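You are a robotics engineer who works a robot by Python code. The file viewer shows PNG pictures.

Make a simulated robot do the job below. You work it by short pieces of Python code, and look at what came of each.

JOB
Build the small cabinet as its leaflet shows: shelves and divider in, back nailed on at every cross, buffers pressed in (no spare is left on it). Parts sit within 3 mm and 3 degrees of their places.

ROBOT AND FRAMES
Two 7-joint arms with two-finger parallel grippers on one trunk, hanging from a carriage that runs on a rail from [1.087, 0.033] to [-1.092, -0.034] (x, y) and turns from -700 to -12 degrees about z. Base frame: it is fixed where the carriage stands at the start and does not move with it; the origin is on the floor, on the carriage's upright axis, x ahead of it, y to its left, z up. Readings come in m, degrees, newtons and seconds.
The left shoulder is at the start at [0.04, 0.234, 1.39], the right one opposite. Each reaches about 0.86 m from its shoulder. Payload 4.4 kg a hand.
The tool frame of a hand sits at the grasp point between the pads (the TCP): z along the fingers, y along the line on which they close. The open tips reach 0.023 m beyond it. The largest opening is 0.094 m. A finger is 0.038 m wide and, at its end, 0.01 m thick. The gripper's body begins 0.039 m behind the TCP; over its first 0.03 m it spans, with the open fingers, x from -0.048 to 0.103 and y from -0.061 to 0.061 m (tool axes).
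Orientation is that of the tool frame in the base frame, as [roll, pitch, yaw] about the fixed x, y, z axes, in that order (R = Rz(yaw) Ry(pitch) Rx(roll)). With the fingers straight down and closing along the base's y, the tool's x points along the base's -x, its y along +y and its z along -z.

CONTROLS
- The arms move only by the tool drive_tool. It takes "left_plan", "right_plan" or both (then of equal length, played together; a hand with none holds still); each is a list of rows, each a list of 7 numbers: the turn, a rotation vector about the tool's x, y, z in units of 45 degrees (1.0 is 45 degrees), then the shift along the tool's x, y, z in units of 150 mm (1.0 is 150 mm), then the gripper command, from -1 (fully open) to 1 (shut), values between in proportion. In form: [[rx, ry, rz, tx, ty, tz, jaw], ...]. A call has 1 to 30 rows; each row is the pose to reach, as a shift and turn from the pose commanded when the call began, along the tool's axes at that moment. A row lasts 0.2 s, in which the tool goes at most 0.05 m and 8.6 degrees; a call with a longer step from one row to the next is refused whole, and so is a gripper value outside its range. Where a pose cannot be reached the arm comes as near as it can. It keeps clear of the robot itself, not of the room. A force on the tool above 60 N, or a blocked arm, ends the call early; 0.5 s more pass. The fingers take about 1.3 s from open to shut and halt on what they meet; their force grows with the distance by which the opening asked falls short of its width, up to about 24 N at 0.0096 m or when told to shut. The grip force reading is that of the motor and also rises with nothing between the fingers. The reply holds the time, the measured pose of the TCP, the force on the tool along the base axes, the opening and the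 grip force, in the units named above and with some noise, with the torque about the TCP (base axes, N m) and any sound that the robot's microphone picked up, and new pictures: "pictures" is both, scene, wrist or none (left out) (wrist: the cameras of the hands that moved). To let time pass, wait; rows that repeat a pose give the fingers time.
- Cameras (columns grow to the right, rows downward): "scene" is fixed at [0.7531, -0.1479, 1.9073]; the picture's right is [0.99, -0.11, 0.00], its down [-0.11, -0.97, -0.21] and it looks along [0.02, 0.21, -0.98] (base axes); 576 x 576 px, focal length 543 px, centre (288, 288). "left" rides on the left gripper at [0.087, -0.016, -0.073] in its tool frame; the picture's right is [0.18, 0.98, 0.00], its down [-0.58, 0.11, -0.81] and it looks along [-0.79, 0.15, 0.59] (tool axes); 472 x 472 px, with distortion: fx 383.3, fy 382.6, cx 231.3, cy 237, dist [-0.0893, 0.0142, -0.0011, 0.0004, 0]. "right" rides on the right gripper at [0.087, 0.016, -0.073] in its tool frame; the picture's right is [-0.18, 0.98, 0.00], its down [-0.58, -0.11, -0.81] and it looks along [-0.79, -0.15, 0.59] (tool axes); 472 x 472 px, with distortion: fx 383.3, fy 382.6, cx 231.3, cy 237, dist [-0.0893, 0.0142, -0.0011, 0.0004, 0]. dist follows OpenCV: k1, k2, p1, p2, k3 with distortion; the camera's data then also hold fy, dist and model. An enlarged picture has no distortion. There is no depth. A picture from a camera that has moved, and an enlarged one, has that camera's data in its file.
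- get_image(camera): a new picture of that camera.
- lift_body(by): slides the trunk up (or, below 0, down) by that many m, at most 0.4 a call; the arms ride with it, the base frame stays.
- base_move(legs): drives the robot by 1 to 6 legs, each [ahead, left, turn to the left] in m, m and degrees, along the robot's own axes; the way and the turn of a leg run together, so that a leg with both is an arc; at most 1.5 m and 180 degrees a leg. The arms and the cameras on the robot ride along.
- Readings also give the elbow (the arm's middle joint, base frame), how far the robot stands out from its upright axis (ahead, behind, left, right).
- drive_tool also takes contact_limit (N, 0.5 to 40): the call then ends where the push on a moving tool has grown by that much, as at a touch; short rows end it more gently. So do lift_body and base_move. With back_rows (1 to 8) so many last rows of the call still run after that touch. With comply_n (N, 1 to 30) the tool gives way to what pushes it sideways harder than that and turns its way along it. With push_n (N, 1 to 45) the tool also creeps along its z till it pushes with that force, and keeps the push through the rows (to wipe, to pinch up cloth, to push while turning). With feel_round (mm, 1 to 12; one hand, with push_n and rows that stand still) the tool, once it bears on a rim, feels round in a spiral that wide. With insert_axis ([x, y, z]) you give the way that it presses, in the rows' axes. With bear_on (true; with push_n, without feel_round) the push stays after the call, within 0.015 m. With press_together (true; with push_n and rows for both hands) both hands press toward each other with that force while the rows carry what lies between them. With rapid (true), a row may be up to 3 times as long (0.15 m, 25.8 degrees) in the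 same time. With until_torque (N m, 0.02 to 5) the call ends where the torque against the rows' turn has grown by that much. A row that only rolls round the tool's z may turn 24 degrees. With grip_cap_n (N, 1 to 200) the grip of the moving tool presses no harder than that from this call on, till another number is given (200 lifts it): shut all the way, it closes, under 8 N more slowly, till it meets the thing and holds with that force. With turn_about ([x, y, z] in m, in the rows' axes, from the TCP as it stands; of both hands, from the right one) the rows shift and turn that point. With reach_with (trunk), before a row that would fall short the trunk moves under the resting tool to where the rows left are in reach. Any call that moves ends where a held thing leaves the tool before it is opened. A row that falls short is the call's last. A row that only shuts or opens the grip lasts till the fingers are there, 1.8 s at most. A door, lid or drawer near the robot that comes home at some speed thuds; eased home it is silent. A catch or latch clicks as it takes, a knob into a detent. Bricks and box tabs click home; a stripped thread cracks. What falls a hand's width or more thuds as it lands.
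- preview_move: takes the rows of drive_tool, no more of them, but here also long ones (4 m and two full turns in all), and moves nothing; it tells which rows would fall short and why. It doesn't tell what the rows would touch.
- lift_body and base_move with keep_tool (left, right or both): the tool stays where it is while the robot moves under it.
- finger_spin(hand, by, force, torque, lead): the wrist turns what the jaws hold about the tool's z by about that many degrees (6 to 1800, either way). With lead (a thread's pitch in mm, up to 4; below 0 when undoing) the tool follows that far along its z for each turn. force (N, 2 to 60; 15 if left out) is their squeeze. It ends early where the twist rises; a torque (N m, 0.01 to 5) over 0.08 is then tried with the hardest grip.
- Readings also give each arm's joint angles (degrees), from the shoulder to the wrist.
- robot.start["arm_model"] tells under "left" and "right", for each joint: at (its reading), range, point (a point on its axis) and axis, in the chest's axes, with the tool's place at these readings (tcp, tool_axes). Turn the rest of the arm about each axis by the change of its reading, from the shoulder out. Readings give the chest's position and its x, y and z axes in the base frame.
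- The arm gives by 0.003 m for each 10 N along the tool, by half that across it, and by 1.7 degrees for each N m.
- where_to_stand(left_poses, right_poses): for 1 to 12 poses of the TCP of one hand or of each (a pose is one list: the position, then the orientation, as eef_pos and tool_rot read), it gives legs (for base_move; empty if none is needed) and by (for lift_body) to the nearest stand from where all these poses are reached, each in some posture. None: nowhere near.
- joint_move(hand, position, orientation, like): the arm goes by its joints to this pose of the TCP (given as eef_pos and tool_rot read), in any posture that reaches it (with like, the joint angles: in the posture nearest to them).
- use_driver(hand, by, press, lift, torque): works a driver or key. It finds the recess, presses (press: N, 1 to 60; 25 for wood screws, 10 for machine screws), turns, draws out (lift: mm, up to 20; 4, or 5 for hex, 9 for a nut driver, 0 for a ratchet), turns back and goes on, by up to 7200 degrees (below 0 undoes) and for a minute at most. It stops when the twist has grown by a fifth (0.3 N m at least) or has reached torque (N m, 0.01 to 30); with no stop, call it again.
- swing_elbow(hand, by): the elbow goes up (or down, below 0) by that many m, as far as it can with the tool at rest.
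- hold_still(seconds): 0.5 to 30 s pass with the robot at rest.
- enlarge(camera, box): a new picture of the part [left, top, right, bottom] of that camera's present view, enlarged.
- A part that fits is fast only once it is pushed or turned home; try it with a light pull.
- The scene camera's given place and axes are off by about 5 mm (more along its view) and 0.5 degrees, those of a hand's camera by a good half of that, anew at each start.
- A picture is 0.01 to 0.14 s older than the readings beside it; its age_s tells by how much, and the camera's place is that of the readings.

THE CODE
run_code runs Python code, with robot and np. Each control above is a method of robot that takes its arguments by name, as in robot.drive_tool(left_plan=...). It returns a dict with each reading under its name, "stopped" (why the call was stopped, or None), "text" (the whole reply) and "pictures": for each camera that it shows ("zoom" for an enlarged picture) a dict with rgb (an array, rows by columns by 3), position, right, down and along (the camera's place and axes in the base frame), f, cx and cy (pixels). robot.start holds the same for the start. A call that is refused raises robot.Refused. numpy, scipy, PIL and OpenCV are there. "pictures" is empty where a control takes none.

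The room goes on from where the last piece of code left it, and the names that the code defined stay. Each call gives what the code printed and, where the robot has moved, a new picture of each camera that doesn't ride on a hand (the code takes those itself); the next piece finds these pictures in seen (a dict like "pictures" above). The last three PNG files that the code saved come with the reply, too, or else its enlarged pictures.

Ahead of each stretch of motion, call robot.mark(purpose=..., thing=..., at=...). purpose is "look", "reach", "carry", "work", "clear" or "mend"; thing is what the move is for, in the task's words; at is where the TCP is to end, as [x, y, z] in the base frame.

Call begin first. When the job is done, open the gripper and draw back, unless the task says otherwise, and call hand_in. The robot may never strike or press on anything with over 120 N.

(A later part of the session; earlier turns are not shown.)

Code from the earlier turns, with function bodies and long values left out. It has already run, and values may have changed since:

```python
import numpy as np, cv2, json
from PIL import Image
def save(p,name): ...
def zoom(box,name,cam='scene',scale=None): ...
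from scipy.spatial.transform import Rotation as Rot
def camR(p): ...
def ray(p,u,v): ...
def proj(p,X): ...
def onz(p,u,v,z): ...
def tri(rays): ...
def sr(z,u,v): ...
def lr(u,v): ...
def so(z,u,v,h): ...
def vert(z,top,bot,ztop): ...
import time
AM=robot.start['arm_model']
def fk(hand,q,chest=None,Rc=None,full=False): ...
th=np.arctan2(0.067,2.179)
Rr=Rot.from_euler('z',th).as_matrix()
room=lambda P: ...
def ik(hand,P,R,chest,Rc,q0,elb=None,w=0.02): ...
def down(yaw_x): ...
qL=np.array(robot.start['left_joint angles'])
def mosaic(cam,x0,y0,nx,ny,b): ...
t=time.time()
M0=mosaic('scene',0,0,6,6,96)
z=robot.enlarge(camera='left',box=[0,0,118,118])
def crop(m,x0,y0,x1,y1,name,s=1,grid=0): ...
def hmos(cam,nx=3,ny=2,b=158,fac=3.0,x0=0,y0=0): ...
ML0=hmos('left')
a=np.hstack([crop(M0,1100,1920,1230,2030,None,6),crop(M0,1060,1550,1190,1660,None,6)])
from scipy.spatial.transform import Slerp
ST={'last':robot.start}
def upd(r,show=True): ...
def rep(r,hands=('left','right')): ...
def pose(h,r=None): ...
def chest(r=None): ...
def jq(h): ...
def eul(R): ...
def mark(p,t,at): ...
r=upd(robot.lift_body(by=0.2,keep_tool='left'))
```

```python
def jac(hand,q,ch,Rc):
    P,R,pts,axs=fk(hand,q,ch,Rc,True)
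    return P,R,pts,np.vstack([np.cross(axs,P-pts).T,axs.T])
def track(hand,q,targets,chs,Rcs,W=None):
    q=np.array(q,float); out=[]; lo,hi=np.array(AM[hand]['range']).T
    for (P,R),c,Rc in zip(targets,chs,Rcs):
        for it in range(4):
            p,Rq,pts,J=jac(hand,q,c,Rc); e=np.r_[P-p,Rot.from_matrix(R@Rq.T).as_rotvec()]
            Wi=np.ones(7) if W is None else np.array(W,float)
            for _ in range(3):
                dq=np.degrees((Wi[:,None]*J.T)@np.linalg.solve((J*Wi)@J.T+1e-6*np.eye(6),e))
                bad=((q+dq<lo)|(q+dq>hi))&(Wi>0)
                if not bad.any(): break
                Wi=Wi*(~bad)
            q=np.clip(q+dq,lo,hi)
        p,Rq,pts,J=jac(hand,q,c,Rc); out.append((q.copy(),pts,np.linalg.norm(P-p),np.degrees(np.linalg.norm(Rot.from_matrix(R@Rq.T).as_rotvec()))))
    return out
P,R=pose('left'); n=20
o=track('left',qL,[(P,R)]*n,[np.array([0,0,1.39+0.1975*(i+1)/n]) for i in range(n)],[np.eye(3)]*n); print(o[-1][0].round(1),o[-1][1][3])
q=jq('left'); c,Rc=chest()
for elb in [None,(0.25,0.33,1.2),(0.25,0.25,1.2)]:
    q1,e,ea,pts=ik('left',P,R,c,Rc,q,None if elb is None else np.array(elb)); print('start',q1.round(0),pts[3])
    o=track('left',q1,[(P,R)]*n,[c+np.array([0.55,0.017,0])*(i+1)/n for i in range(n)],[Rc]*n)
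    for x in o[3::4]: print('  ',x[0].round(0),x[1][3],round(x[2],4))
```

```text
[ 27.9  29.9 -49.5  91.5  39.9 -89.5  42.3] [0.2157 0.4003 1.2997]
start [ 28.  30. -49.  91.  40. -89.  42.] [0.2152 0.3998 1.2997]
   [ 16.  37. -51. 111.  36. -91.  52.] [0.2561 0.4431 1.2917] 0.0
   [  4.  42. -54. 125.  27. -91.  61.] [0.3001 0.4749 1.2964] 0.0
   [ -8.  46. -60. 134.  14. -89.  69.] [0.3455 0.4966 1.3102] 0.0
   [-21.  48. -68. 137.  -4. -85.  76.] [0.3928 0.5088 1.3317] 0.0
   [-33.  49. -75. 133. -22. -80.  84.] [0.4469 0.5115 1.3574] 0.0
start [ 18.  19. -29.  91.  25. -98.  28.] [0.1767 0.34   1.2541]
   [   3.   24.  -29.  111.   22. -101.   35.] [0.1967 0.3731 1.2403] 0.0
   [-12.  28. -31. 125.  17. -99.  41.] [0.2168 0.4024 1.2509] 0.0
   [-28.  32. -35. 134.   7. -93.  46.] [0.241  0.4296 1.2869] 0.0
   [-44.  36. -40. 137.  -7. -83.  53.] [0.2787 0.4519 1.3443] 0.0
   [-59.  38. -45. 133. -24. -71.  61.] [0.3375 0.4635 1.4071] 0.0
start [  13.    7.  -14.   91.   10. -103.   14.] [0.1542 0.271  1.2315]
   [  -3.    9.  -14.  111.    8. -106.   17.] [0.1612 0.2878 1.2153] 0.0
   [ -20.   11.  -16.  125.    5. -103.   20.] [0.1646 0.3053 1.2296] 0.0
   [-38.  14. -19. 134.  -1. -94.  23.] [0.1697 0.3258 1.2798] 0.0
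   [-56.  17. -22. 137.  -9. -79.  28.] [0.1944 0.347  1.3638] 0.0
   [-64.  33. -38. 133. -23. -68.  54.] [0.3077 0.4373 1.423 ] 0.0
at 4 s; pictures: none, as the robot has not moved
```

```python
def rv(R): return Rot.from_matrix(R).as_rotvec()
def RZ(d): return Rot.from_euler('z',d,degrees=True).as_matrix()
def RX(d): return Rot.from_euler('x',d,degrees=True).as_matrix()
def RY(d): return Rot.from_euler('y',d,degrees=True).as_matrix()
def make_path(P0,R0,wps,v=0.04,w=7.0,blend=0.03,acc=2.5,n=None):
    """wps: list of (P,R[,jaw]); returns rows of (P,R,s) with rounded corners and eased ends"""
    Ps=[np.array(P0,float)]+[np.array(x[0],float) for x in wps]; Rs=[R0]+[x[1] for x in wps]
    L=[max(np.linalg.norm(Ps[i+1]-Ps[i]),np.degrees(np.linalg.norm(rv(Rs[i+1]@Rs[i].T)))*v/w,1e-6) for i in range(len(wps))]
    S=np.r_[0,np.cumsum(L)]; sl=Slerp(S,Rot.from_matrix(np.array(Rs))); Ps=np.array(Ps)
    def at(s):
        b=min(blend,s,S[-1]-s); ss=np.clip(s+b*np.linspace(-1,1,11),0,S[-1])
        return np.stack([np.interp(ss,S,Ps[:,j]) for j in range(3)],1).mean(0), sl(ss).mean().as_matrix()
    N=n or max(2,int(np.ceil(S[-1]/v+min(acc,max(1,S[-1]/v)))))
    a=min(acc,N/2); tt=np.arange(N)+.5; vel=np.minimum(1,np.minimum(tt,N-tt)/a); s=np.cumsum(vel)/vel.sum()*S[-1]
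    return [at(min(x,S[-1]))+(float(np.interp(x,S,np.arange(len(S)))),) for x in s]
OBS={}
def box(c,h,yaw=np.degrees(th),R=None): return (np.array(c,float),RZ(yaw) if R is None else R,np.array(h,float))
OBS['wall']=box(Rr@[0.5,1.0,1.2],[3,0.5,1.5]); OBS['brick']=box(Rr@[1.885,0,1.2],[0.5,3,1.5])
OBS['bench']=box(Rr@[0.845,0.19,0.385],[0.52,0.30,0.385]); OBS['back']=box([0.402,0.125,0.91],[0.003,0.182,0.137])
OBS['leaflet']=box([0.824,0.368,0.935],[0.212,0.155,0.004],R=RZ(1.8)@RX(60)); OBS['carcass']=box([0.836,0.1125,0.824],[0.181,0.131,0.054])
def dbox(b,X):
    d=np.abs((np.atleast_2d(X)-b[0])@b[1])-b[2]
    return np.linalg.norm(np.maximum(d,0),axis=1)+np.minimum(d.max(1),0)
def arm_spheres(pts,P,R,hand):
    sh,el,wr=pts[1],pts[3],pts[5]; X=[];r=[];nm=[]
    for t_ in np.linspace(0,1,6): X.append(sh+(el-sh)*t_); r.append(0.07); nm.append('upper')
    X.append(el); r.append(0.085); nm.append('elbow')
    for t_ in np.linspace(0,1,12): X.append(el+(wr-el)*t_); r.append(0.06-0.02*t_); nm.append('fore')
    X.append(wr); r.append(0.058); nm.append('wrist')
    for x in (-.03,.03):
        for y in (-.05,0,.05):
            for z in (-.039,-.07,-.1): X.append(P+R@[x,y,z]); r.append(0.); nm.append('body')
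    X.append(P+R@[0.092,-0.016 if hand=='left' else 0.016,-0.078]); r.append(0.025); nm.append('cam')
    X.append(P+R@[-0.04,0,-0.07]); r.append(0.018); nm.append('box')
    return np.array(X),np.array(r),nm
def sim(hand,q,rows,ch,Rc,show=True,label=''):
    o=track(hand,q,[(x[0],x[1]) for x in rows],[ch]*len(rows),[Rc]*len(rows)); best={}
    for (qq,pts,e,ea),x in zip(o,rows):
        X,r,nm=arm_spheres(pts,x[0],x[1],hand)
        for kx,b in OBS.items():
            d=dbox(b,X)-r; i=d.argmin()
            if kx not in best or d[i]<best[kx][0]: best[kx]=(round(float(d[i]),3),nm[i])
    lo,hi=np.array(AM[hand]['range']).T; Q=np.array([x[0] for x in o]); mg=np.minimum(Q-lo,hi-Q).min(0)
    if show: print(label,len(rows),'rows q',o[-1][0].round(0),'elb',o[-1][1][3].round(3),'err',round(max(x[2] for x in o),4),round(max(x[3] for x in o),1),'margin',mg.min().round(0),'j',mg.argmin()+1,{k_:v for k_,v in best.items() if v[0]<0.05})
    return o[-1][0]
P,R=pose('left'); q=jq('left'); c,Rc=chest()
for bx in (0.5,0.55):
    q1,e,ea,pts=ik('left',P,R,c,Rc,q,np.array((0.25,0.26,1.2))); print(bx,'swing',pts[3])
    d=np.array([bx,bx*0.0307,0]); c2=c+d; Pc,Rcur=P+d,R
    def go(wps,label):
        global Pc,Rcur,q1
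        rows=make_path(Pc,Rcur,wps); q1=sim('left',q1,rows,c2,Rc,label=label); Pc,Rcur=rows[-1][:2]
    Rg=down(-88.2)
    for nm,xs,xd in (('s1',0.583,0.895),('s2',0.523,0.778)):
        go([((xs,0.132,0.98),Rg),((xs,0.132,0.868),Rg)],nm+' pick')
        go([((xs,0.132,1.0),Rg),((xd,0.113,1.0),Rg),((xd,0.113,0.87),Rg)],nm+' place')
        go([((xd,0.113,0.98),Rg)],'up')
    go([((0.463,0.129,0.98),Rg),((0.463,0.129,0.868),Rg)],'div pick')
    go([((0.463,0.129,1.0),Rg),((0.6,0.12,1.0),Rg),((0.836,0.112,1.0),down(181.8)),((0.836,0.112,0.87),down(181.8))],'div place')
```

```text
0.5 swing [0.1566 0.2813 1.2335]
s1 pick 19 rows q [-34. -16.   2.  82. -17. -47.  93.] elb [0.364 0.145 1.272] err 0.0 0.0 margin 4.0 j 2 {'carcass': (0.036, 'body')}
s1 place 17 rows q [ 12. -15.   8.  44. -20. -56.  99.] elb [0.646 0.155 1.24 ] err 0.0 0.0 margin 1.0 j 2 {'carcass': (0.031, 'body')}
up 6 rows q [  2. -20.   5.  77. -21. -78.  91.] elb [0.582 0.122 1.237] err 0.0 0.0 margin 3.0 j 2 {'carcass': (0.037, 'body')}
s2 pick 15 rows q [-40. -17.   2.  82. -17. -41.  92.] elb [0.33  0.143 1.294] err 0.0 0.0 margin 1.0 j 2 {'back': (0.04, 'fore')}
s2 place 16 rows q [ -8. -18.   5.  67. -20. -58.  95.] elb [0.518 0.138 1.229] err 0.0 0.0 margin 0.0 j 2 {'back': (0.044, 'fore'), 'carcass': (0.031, 'body')}
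up 6 rows q [-17. -22.   1.  94. -21. -76.  89.] elb [0.468 0.108 1.246] err 0.0 0.0 margin 1.0 j 2 {'carcass': (0.037, 'body')}
div pick 14 rows q [-46. -16.   1.  81. -18. -35.  94.] elb [0.303 0.146 1.314] err 0.0 0.0 margin 1.0 j 2 {'back': (0.0, 'wrist')}
div place 26 rows q [  3.  -2. -24.  57.  -1. -61.  26.] elb [0.59  0.223 1.216] err 0.0 0.0 margin 1.0 j 2 {'back': (0.0, 'wrist'), 'carcass': (0.031, 'body')}
0.55 swing [0.1566 0.2813 1.2335]
s1 pick 19 rows q [-39. -16.   1.  82. -17. -43.  93.] elb [0.385 0.146 1.29 ] err 0.0 0.0 margin 5.0 j 2 {'carcass': (0.036, 'body')}
s1 place 17 rows q [  3. -17.   7.  56. -20. -58.  97.] elb [0.637 0.146 1.23 ] err 0.0 0.0 margin 0.0 j 2 {'carcass': (0.031, 'body')}
up 6 rows q [ -6. -22.   4.  86. -22. -78.  90.] elb [0.582 0.114 1.237] err 0.0 0.0 margin 1.0 j 2 {'carcass': (0.037, 'body')}
s2 pick 15 rows q [-45. -16.   2.  81. -18. -36.  93.] elb [0.357 0.146 1.311] err 0.0 0.0 margin 1.0 j 2 {'back': (0.049, 'fore')}
s2 place 16 rows q [-16. -18.   3.  72. -20. -57.  95.] elb [0.523 0.136 1.236] err 0.0 0.0 margin 0.0 j 2 {'carcass': (0.031, 'body')}
up 6 rows q [-25. -22.  -1.  99. -21. -74.  89.] elb [0.473 0.109 1.26 ] err 0.0 0.0 margin 1.0 j 2 {'carcass': (0.037, 'body')}
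div pick 14 rows q [-50. -16.   1.  78. -20. -29.  97.] elb [0.335 0.15  1.33 ] err 0.0 0.0 margin 1.0 j 2 {'back': (0.0, 'wrist')}
div place 26 rows q [  2.   8. -43.  65.   8. -62.  41.] elb [0.623 0.28  1.214] err 0.0 0.0 margin 1.0 j 1 {'back': (0.0, 'wrist'), 'carcass': (0.031, 'body')}
at 4 s; pictures: none, as the robot has not moved
```

```python
r=upd(robot.swing_elbow(hand='left',by=-0.04),False); rep(r,['left']); print(r['stands out'])
if r['left_elbow'][1]<0.38:
    r=upd(robot.base_move(legs=[[0.53,0.0163,0]])); print(r['stands out'])
    ML1=hmos('left'); save(ML1,'a.png')
```

```text
t=4.7 stopped=None base=[-0.0002, -0.0003, -0.1] chest_z=1.5902
 left: p=[0.4698, 0.1973, 1.1105] rot=[179.9, 0.0, -179.9] F=[-0.3, -0.4, -0.2] T=[0.0, -0.05, 0.03] gap=0.094 grip=0.1 q=[19.8, 21.7, -33.8, 91.2, 28.7, -96.1, 31.8] elb=[0.1856, 0.3557, 1.2631]
[0.582, 0.094, 0.437, 0.544]
t=7.9 stopped=None base=[0.5184, 0.0149, -1.2] chest_z=1.5894
 left: p=[0.9951, 0.2026, 1.1099] rot=[180.0, 0.0, 178.7] F=[0.0, -0.2, -0.1] T=[-0.03, -0.02, 0.02] gap=0.094 grip=0.1 q=[19.9, 21.7, -33.9, 91.2, 28.7, -96.1, 31.9] elb=[0.7152, 0.3679, 1.264]
 right: p=[1.044, -0.2181, 1.3304] rot=[-180.0, 0.1, 178.7] F=[-1.0, -0.5, 0.9] T=[0.02, 0.03, 0.03] gap=0.0942 grip=0.1 q=[63.3, 42.3, -68.1, 100.3, -108.6, 96.4, -126.8] elb=[0.8233, -0.4566, 1.4671]
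[0.582, 0.094, 0.437, 0.544]
at 8 s; pictures: scene, a.png
```

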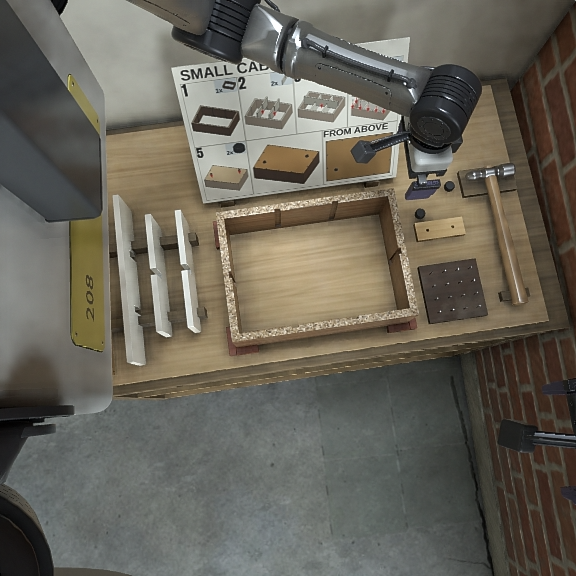

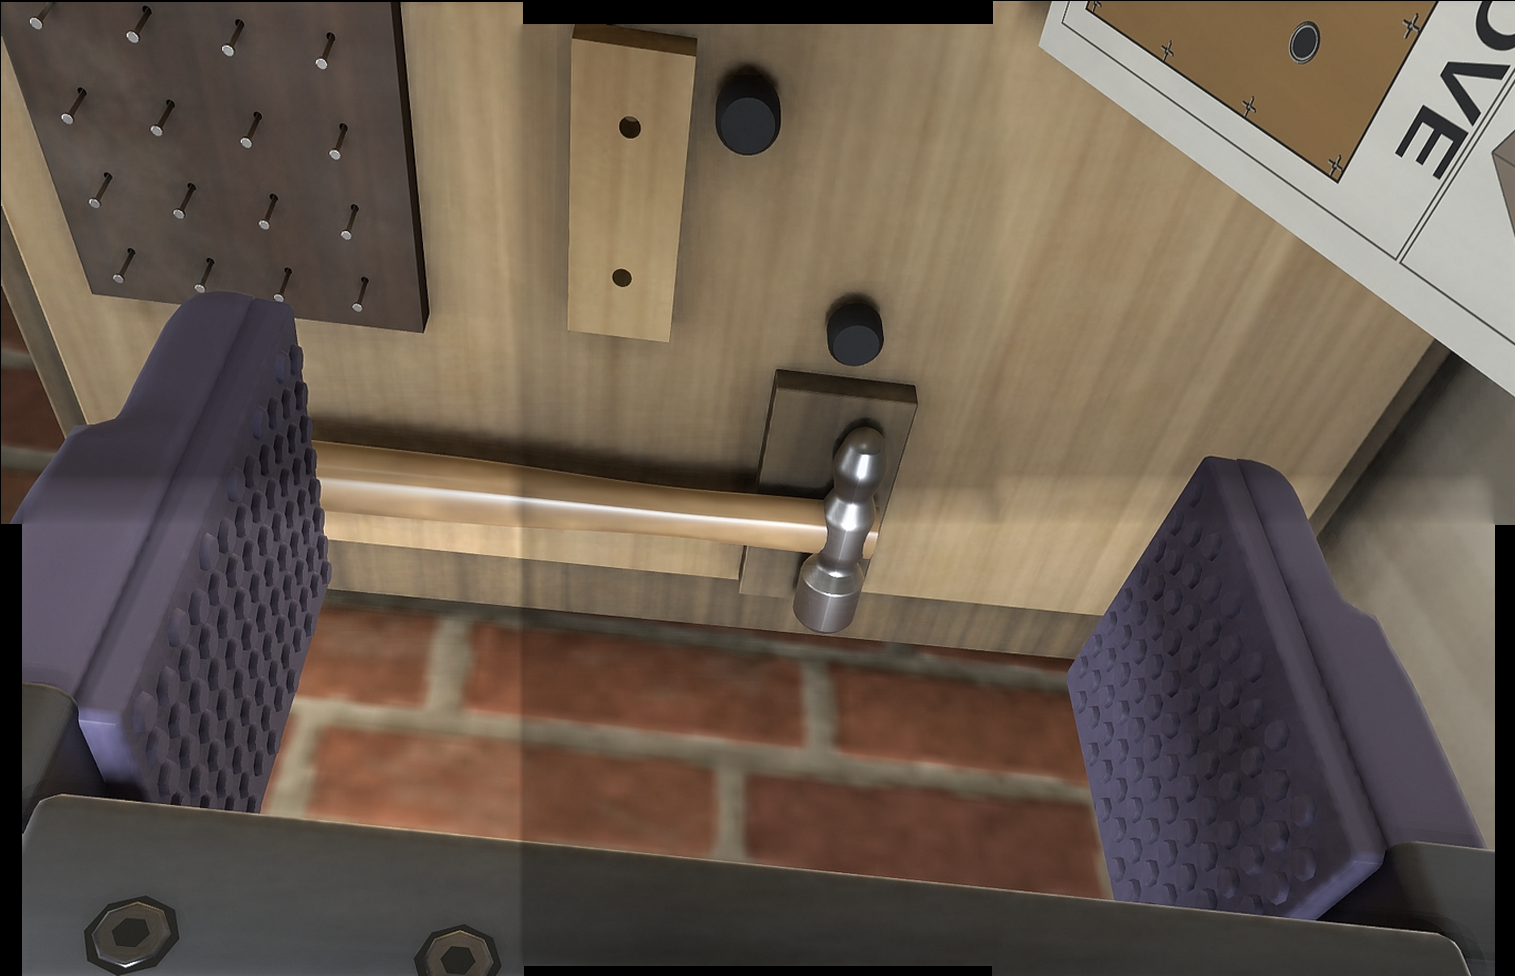

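```python
def hz(cam,u,v,b=79):
    u=int(np.clip(u-b/2,0,472-b)); v=int(np.clip(v-b/2,0,472-b))
    p=dict(robot.enlarge(camera=cam,box=[u,v,u+b,v+b])['pictures']['zoom']); p['cx']-=.5; p['cy']-=.5; p['cam']=cam; return p
def sz(u,v,b=96):
    u=int(np.clip(u-b/2,0,576-b)); v=int(np.clip(v-b/2,0,576-b))
    p=dict(robot.enlarge(camera='scene',box=[u,v,u+b,v+b])['pictures']['zoom']); p['cx']-=.5; p['cy']-=.5; p['cam']='scene'; return p
Z1=[hz('left',90,40),hz('left',230,40),hz('left',268,110),hz('left',262,172)]
Image.fromarray(np.vstack([np.hstack([p['rgb'] for p in Z1[:2]]),np.hstack([p['rgb'] for p in Z1[2:]])])).resize((1400,1400),Image.LANCZOS).save('a.png')
JAW={'left':-1.,'right':-1.}
def jaw_of(gap): return float(np.clip(1-2*gap/0.094,-1,1))
def to_rows(P0,R0,rows,jaws):
    return [[float(x) for x in np.r_[np.degrees(rv(R0.T@R))/45,R0.T@(P-P0)/0.15,j]] for (P,R,*_),j in zip(rows,jaws)]
def jaw_list(h,wps,rows):
    js=[JAW[h]]
    for x in wps: js.append(x[2] if len(x)>2 and x[2] is not None else js[-1])
    return [float(np.interp(r_[2],np.arange(len(js)),js)) for r_ in rows]
def move(h,wps,v=0.04,w=7.0,blend=0.03,dry=False,show=True,check=True,start=None,hold=0,n=None,**kw):
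    P0,R0=start or pose(h); rows=make_path(P0,R0,wps,v,w,blend,n=n); jaws=jaw_list(h,wps,rows)
    rows+= [rows[-1]]*hold; jaws+=[jaws[-1]]*hold
    if check or dry: sim(h,jq(h),rows,*chest(),label='sim')
    if dry: return
    nc=int(np.ceil(len(rows)/30)); m=int(np.ceil(len(rows)/nc))
    for i in range(0,len(rows),m):
        r=robot.drive_tool(**{h+'_plan':to_rows(P0,R0,rows[i:i+m],jaws[i:i+m])},**kw); upd(r,False)
        P0,R0=rows[min(i+m,len(rows))-1][:2]; JAW[h]=jaws[min(i+m,len(rows))-1]
        if r['stopped']: break
    if show:
        rep(r,[h]); P,R=pose(h); print(' err mm',((P-rows[-1][0])*1000).round(1),'deg',np.degrees(rv(R@rows[-1][1].T)).round(2))
    return r
MR1=hmos('right')
move('left',[((0.80,0.10,1.05),down(-95))])
ML2=hmos('left'); save(ML2,'b.png')
```

```text
sim 15 rows q [-15.  -1. -23. 107.  -7. -94. 108.] elb [0.501 0.232 1.22 ] err 0.0 0.0 margin 16.0 j 6 {}
t=11.5 stopped=None base=[0.5189, 0.0149, -1.2] chest_z=1.5891
 left: p=[0.8007, 0.0997, 1.0498] rot=[-179.8, -0.1, -95.1] F=[0.6, -0.2, -0.6] T=[0.01, 0.0, -0.02] gap=0.094 grip=0.0 q=[-14.6, -1.6, -22.8, 106.9, -6.9, -93.7, 107.6] elb=[0.4993, 0.2308, 1.219]
 extra: {"left joints allow a turn about the tool's z of": [360.0, -30.0]}
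 err mm [ 0.7 -0.3 -0.2] deg [-0.12 -0.19 -0.1 ]
at 12 s; pictures: scene, a.png, b.png
```

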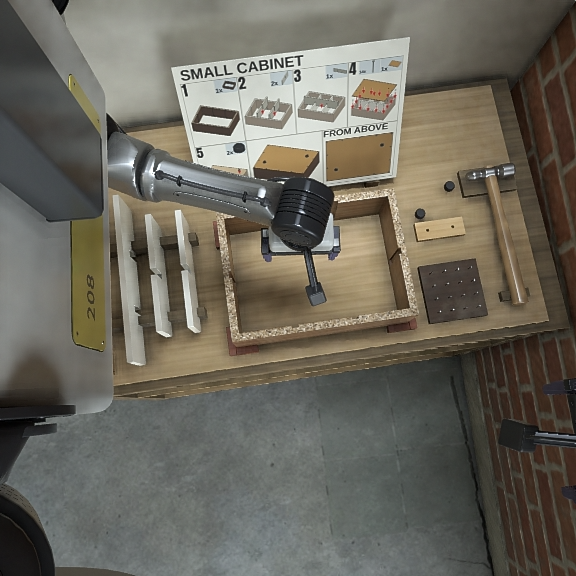

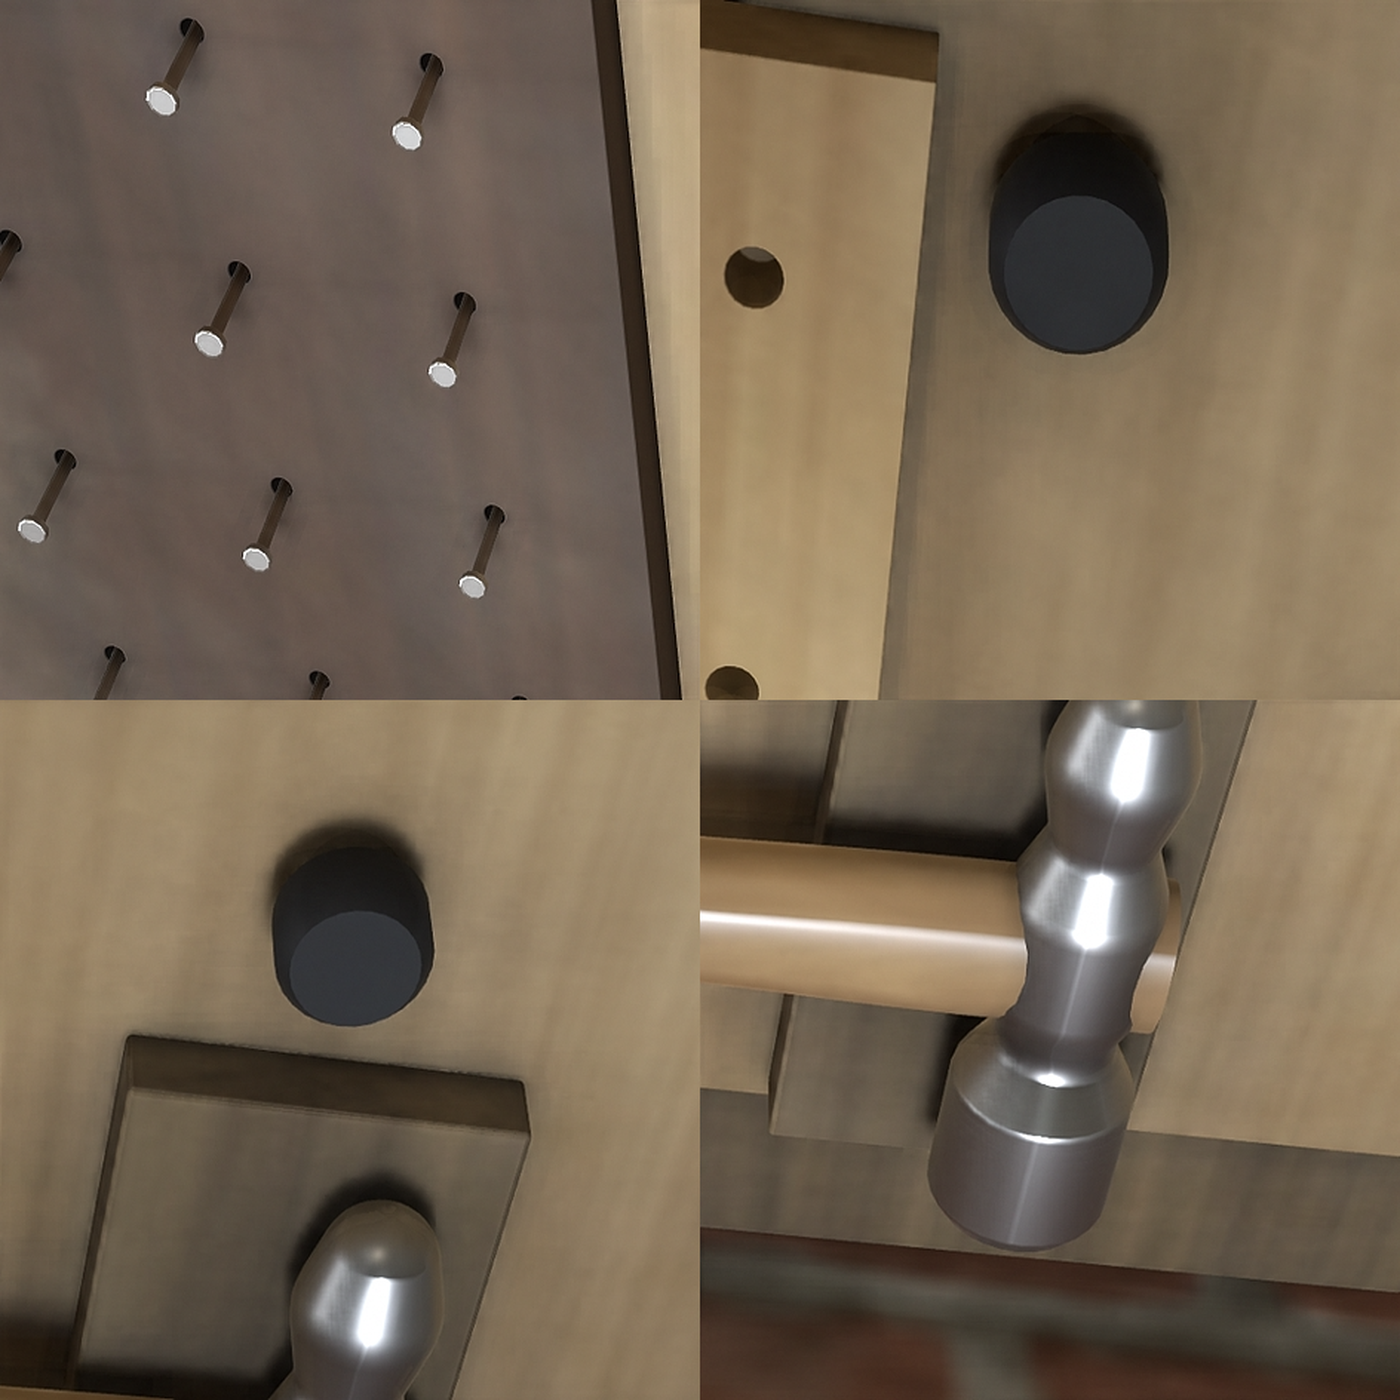

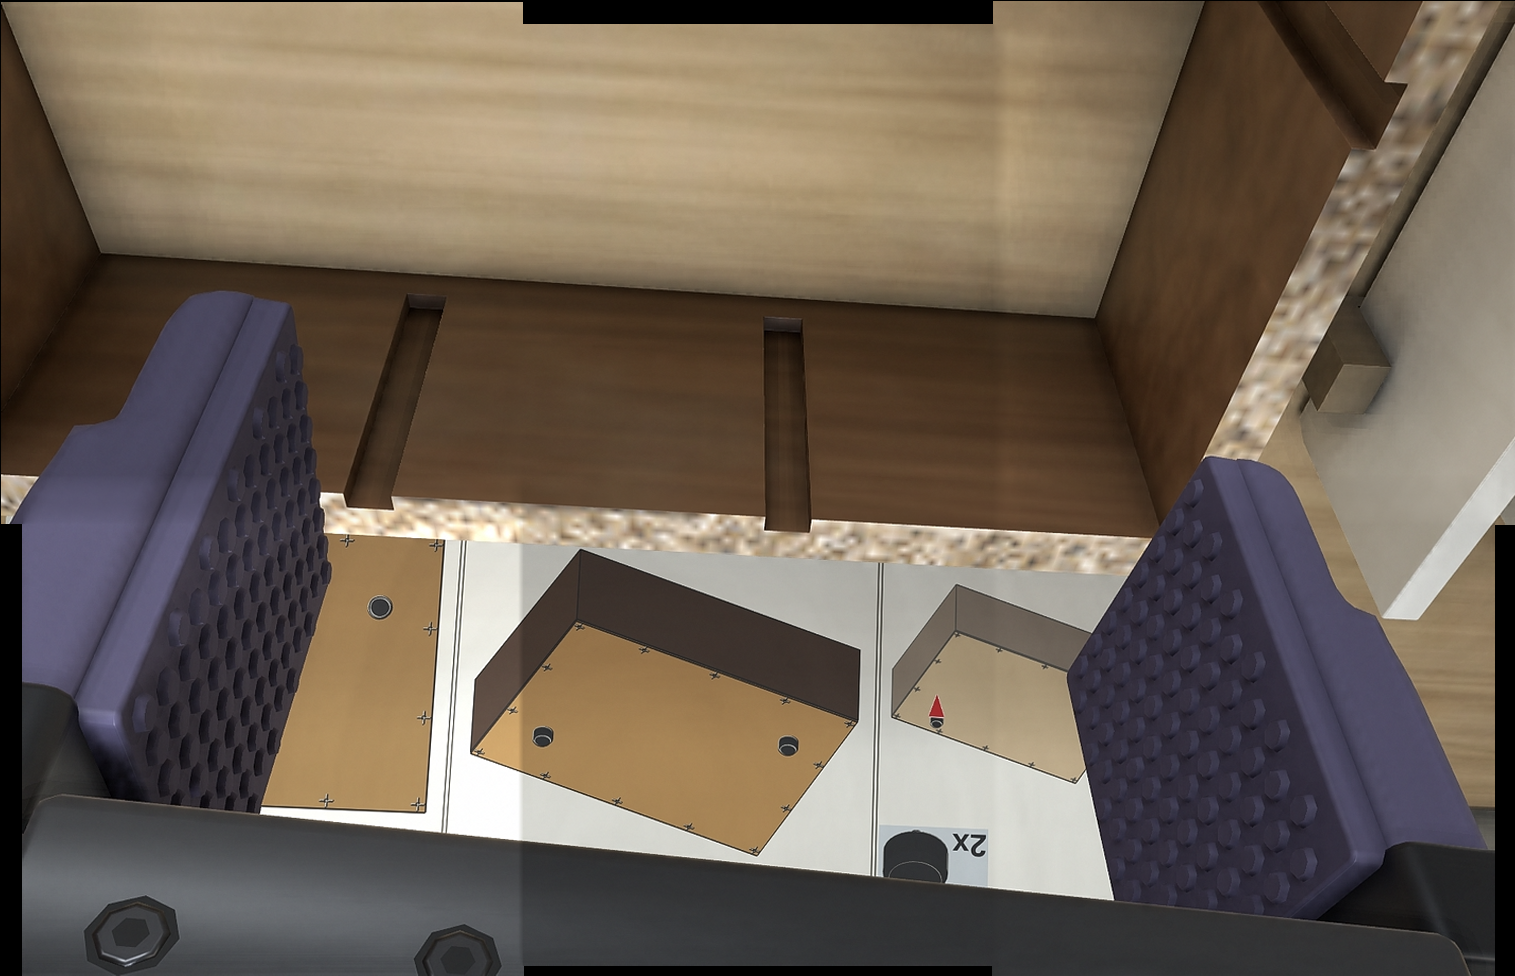

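```python
move('left',[((0.62,0.13,0.99),down(-88.2),jaw_of(0.06)),((0.584,0.132,0.945),down(-88.2),jaw_of(0.05))])
ML3=hmos('left'); save(ML3,'b.png')
M1=mosaic('scene',96,144,2,2,96); save(M1,'a.png')
```

```text
sim 9 rows q [-40.   4. -23. 101. -14. -62. 120.] elb [0.347 0.269 1.286] err 0.0 0.0 margin 22.0 j 2 {}
t=14.1 stopped=None base=[0.5189, 0.0149, -1.2] chest_z=1.5895
 left: p=[0.5808, 0.1327, 0.9455] rot=[179.6, 0.1, -88.2] F=[1.1, 0.0, -0.6] T=[0.01, -0.02, 0.02] gap=0.0545 grip=0.0 q=[-40.6, 4.4, -23.9, 100.9, -13.8, -62.8, 120.9] elb=[0.3473, 0.2704, 1.2871]
 extra: {"left joints allow a turn about the tool's z of": [360.0, -30.0]}
 err mm [-3.2  0.7  0.5] deg [0.09 0.4  0.  ]
at 14 s; pictures: scene, b.png, a.png
```

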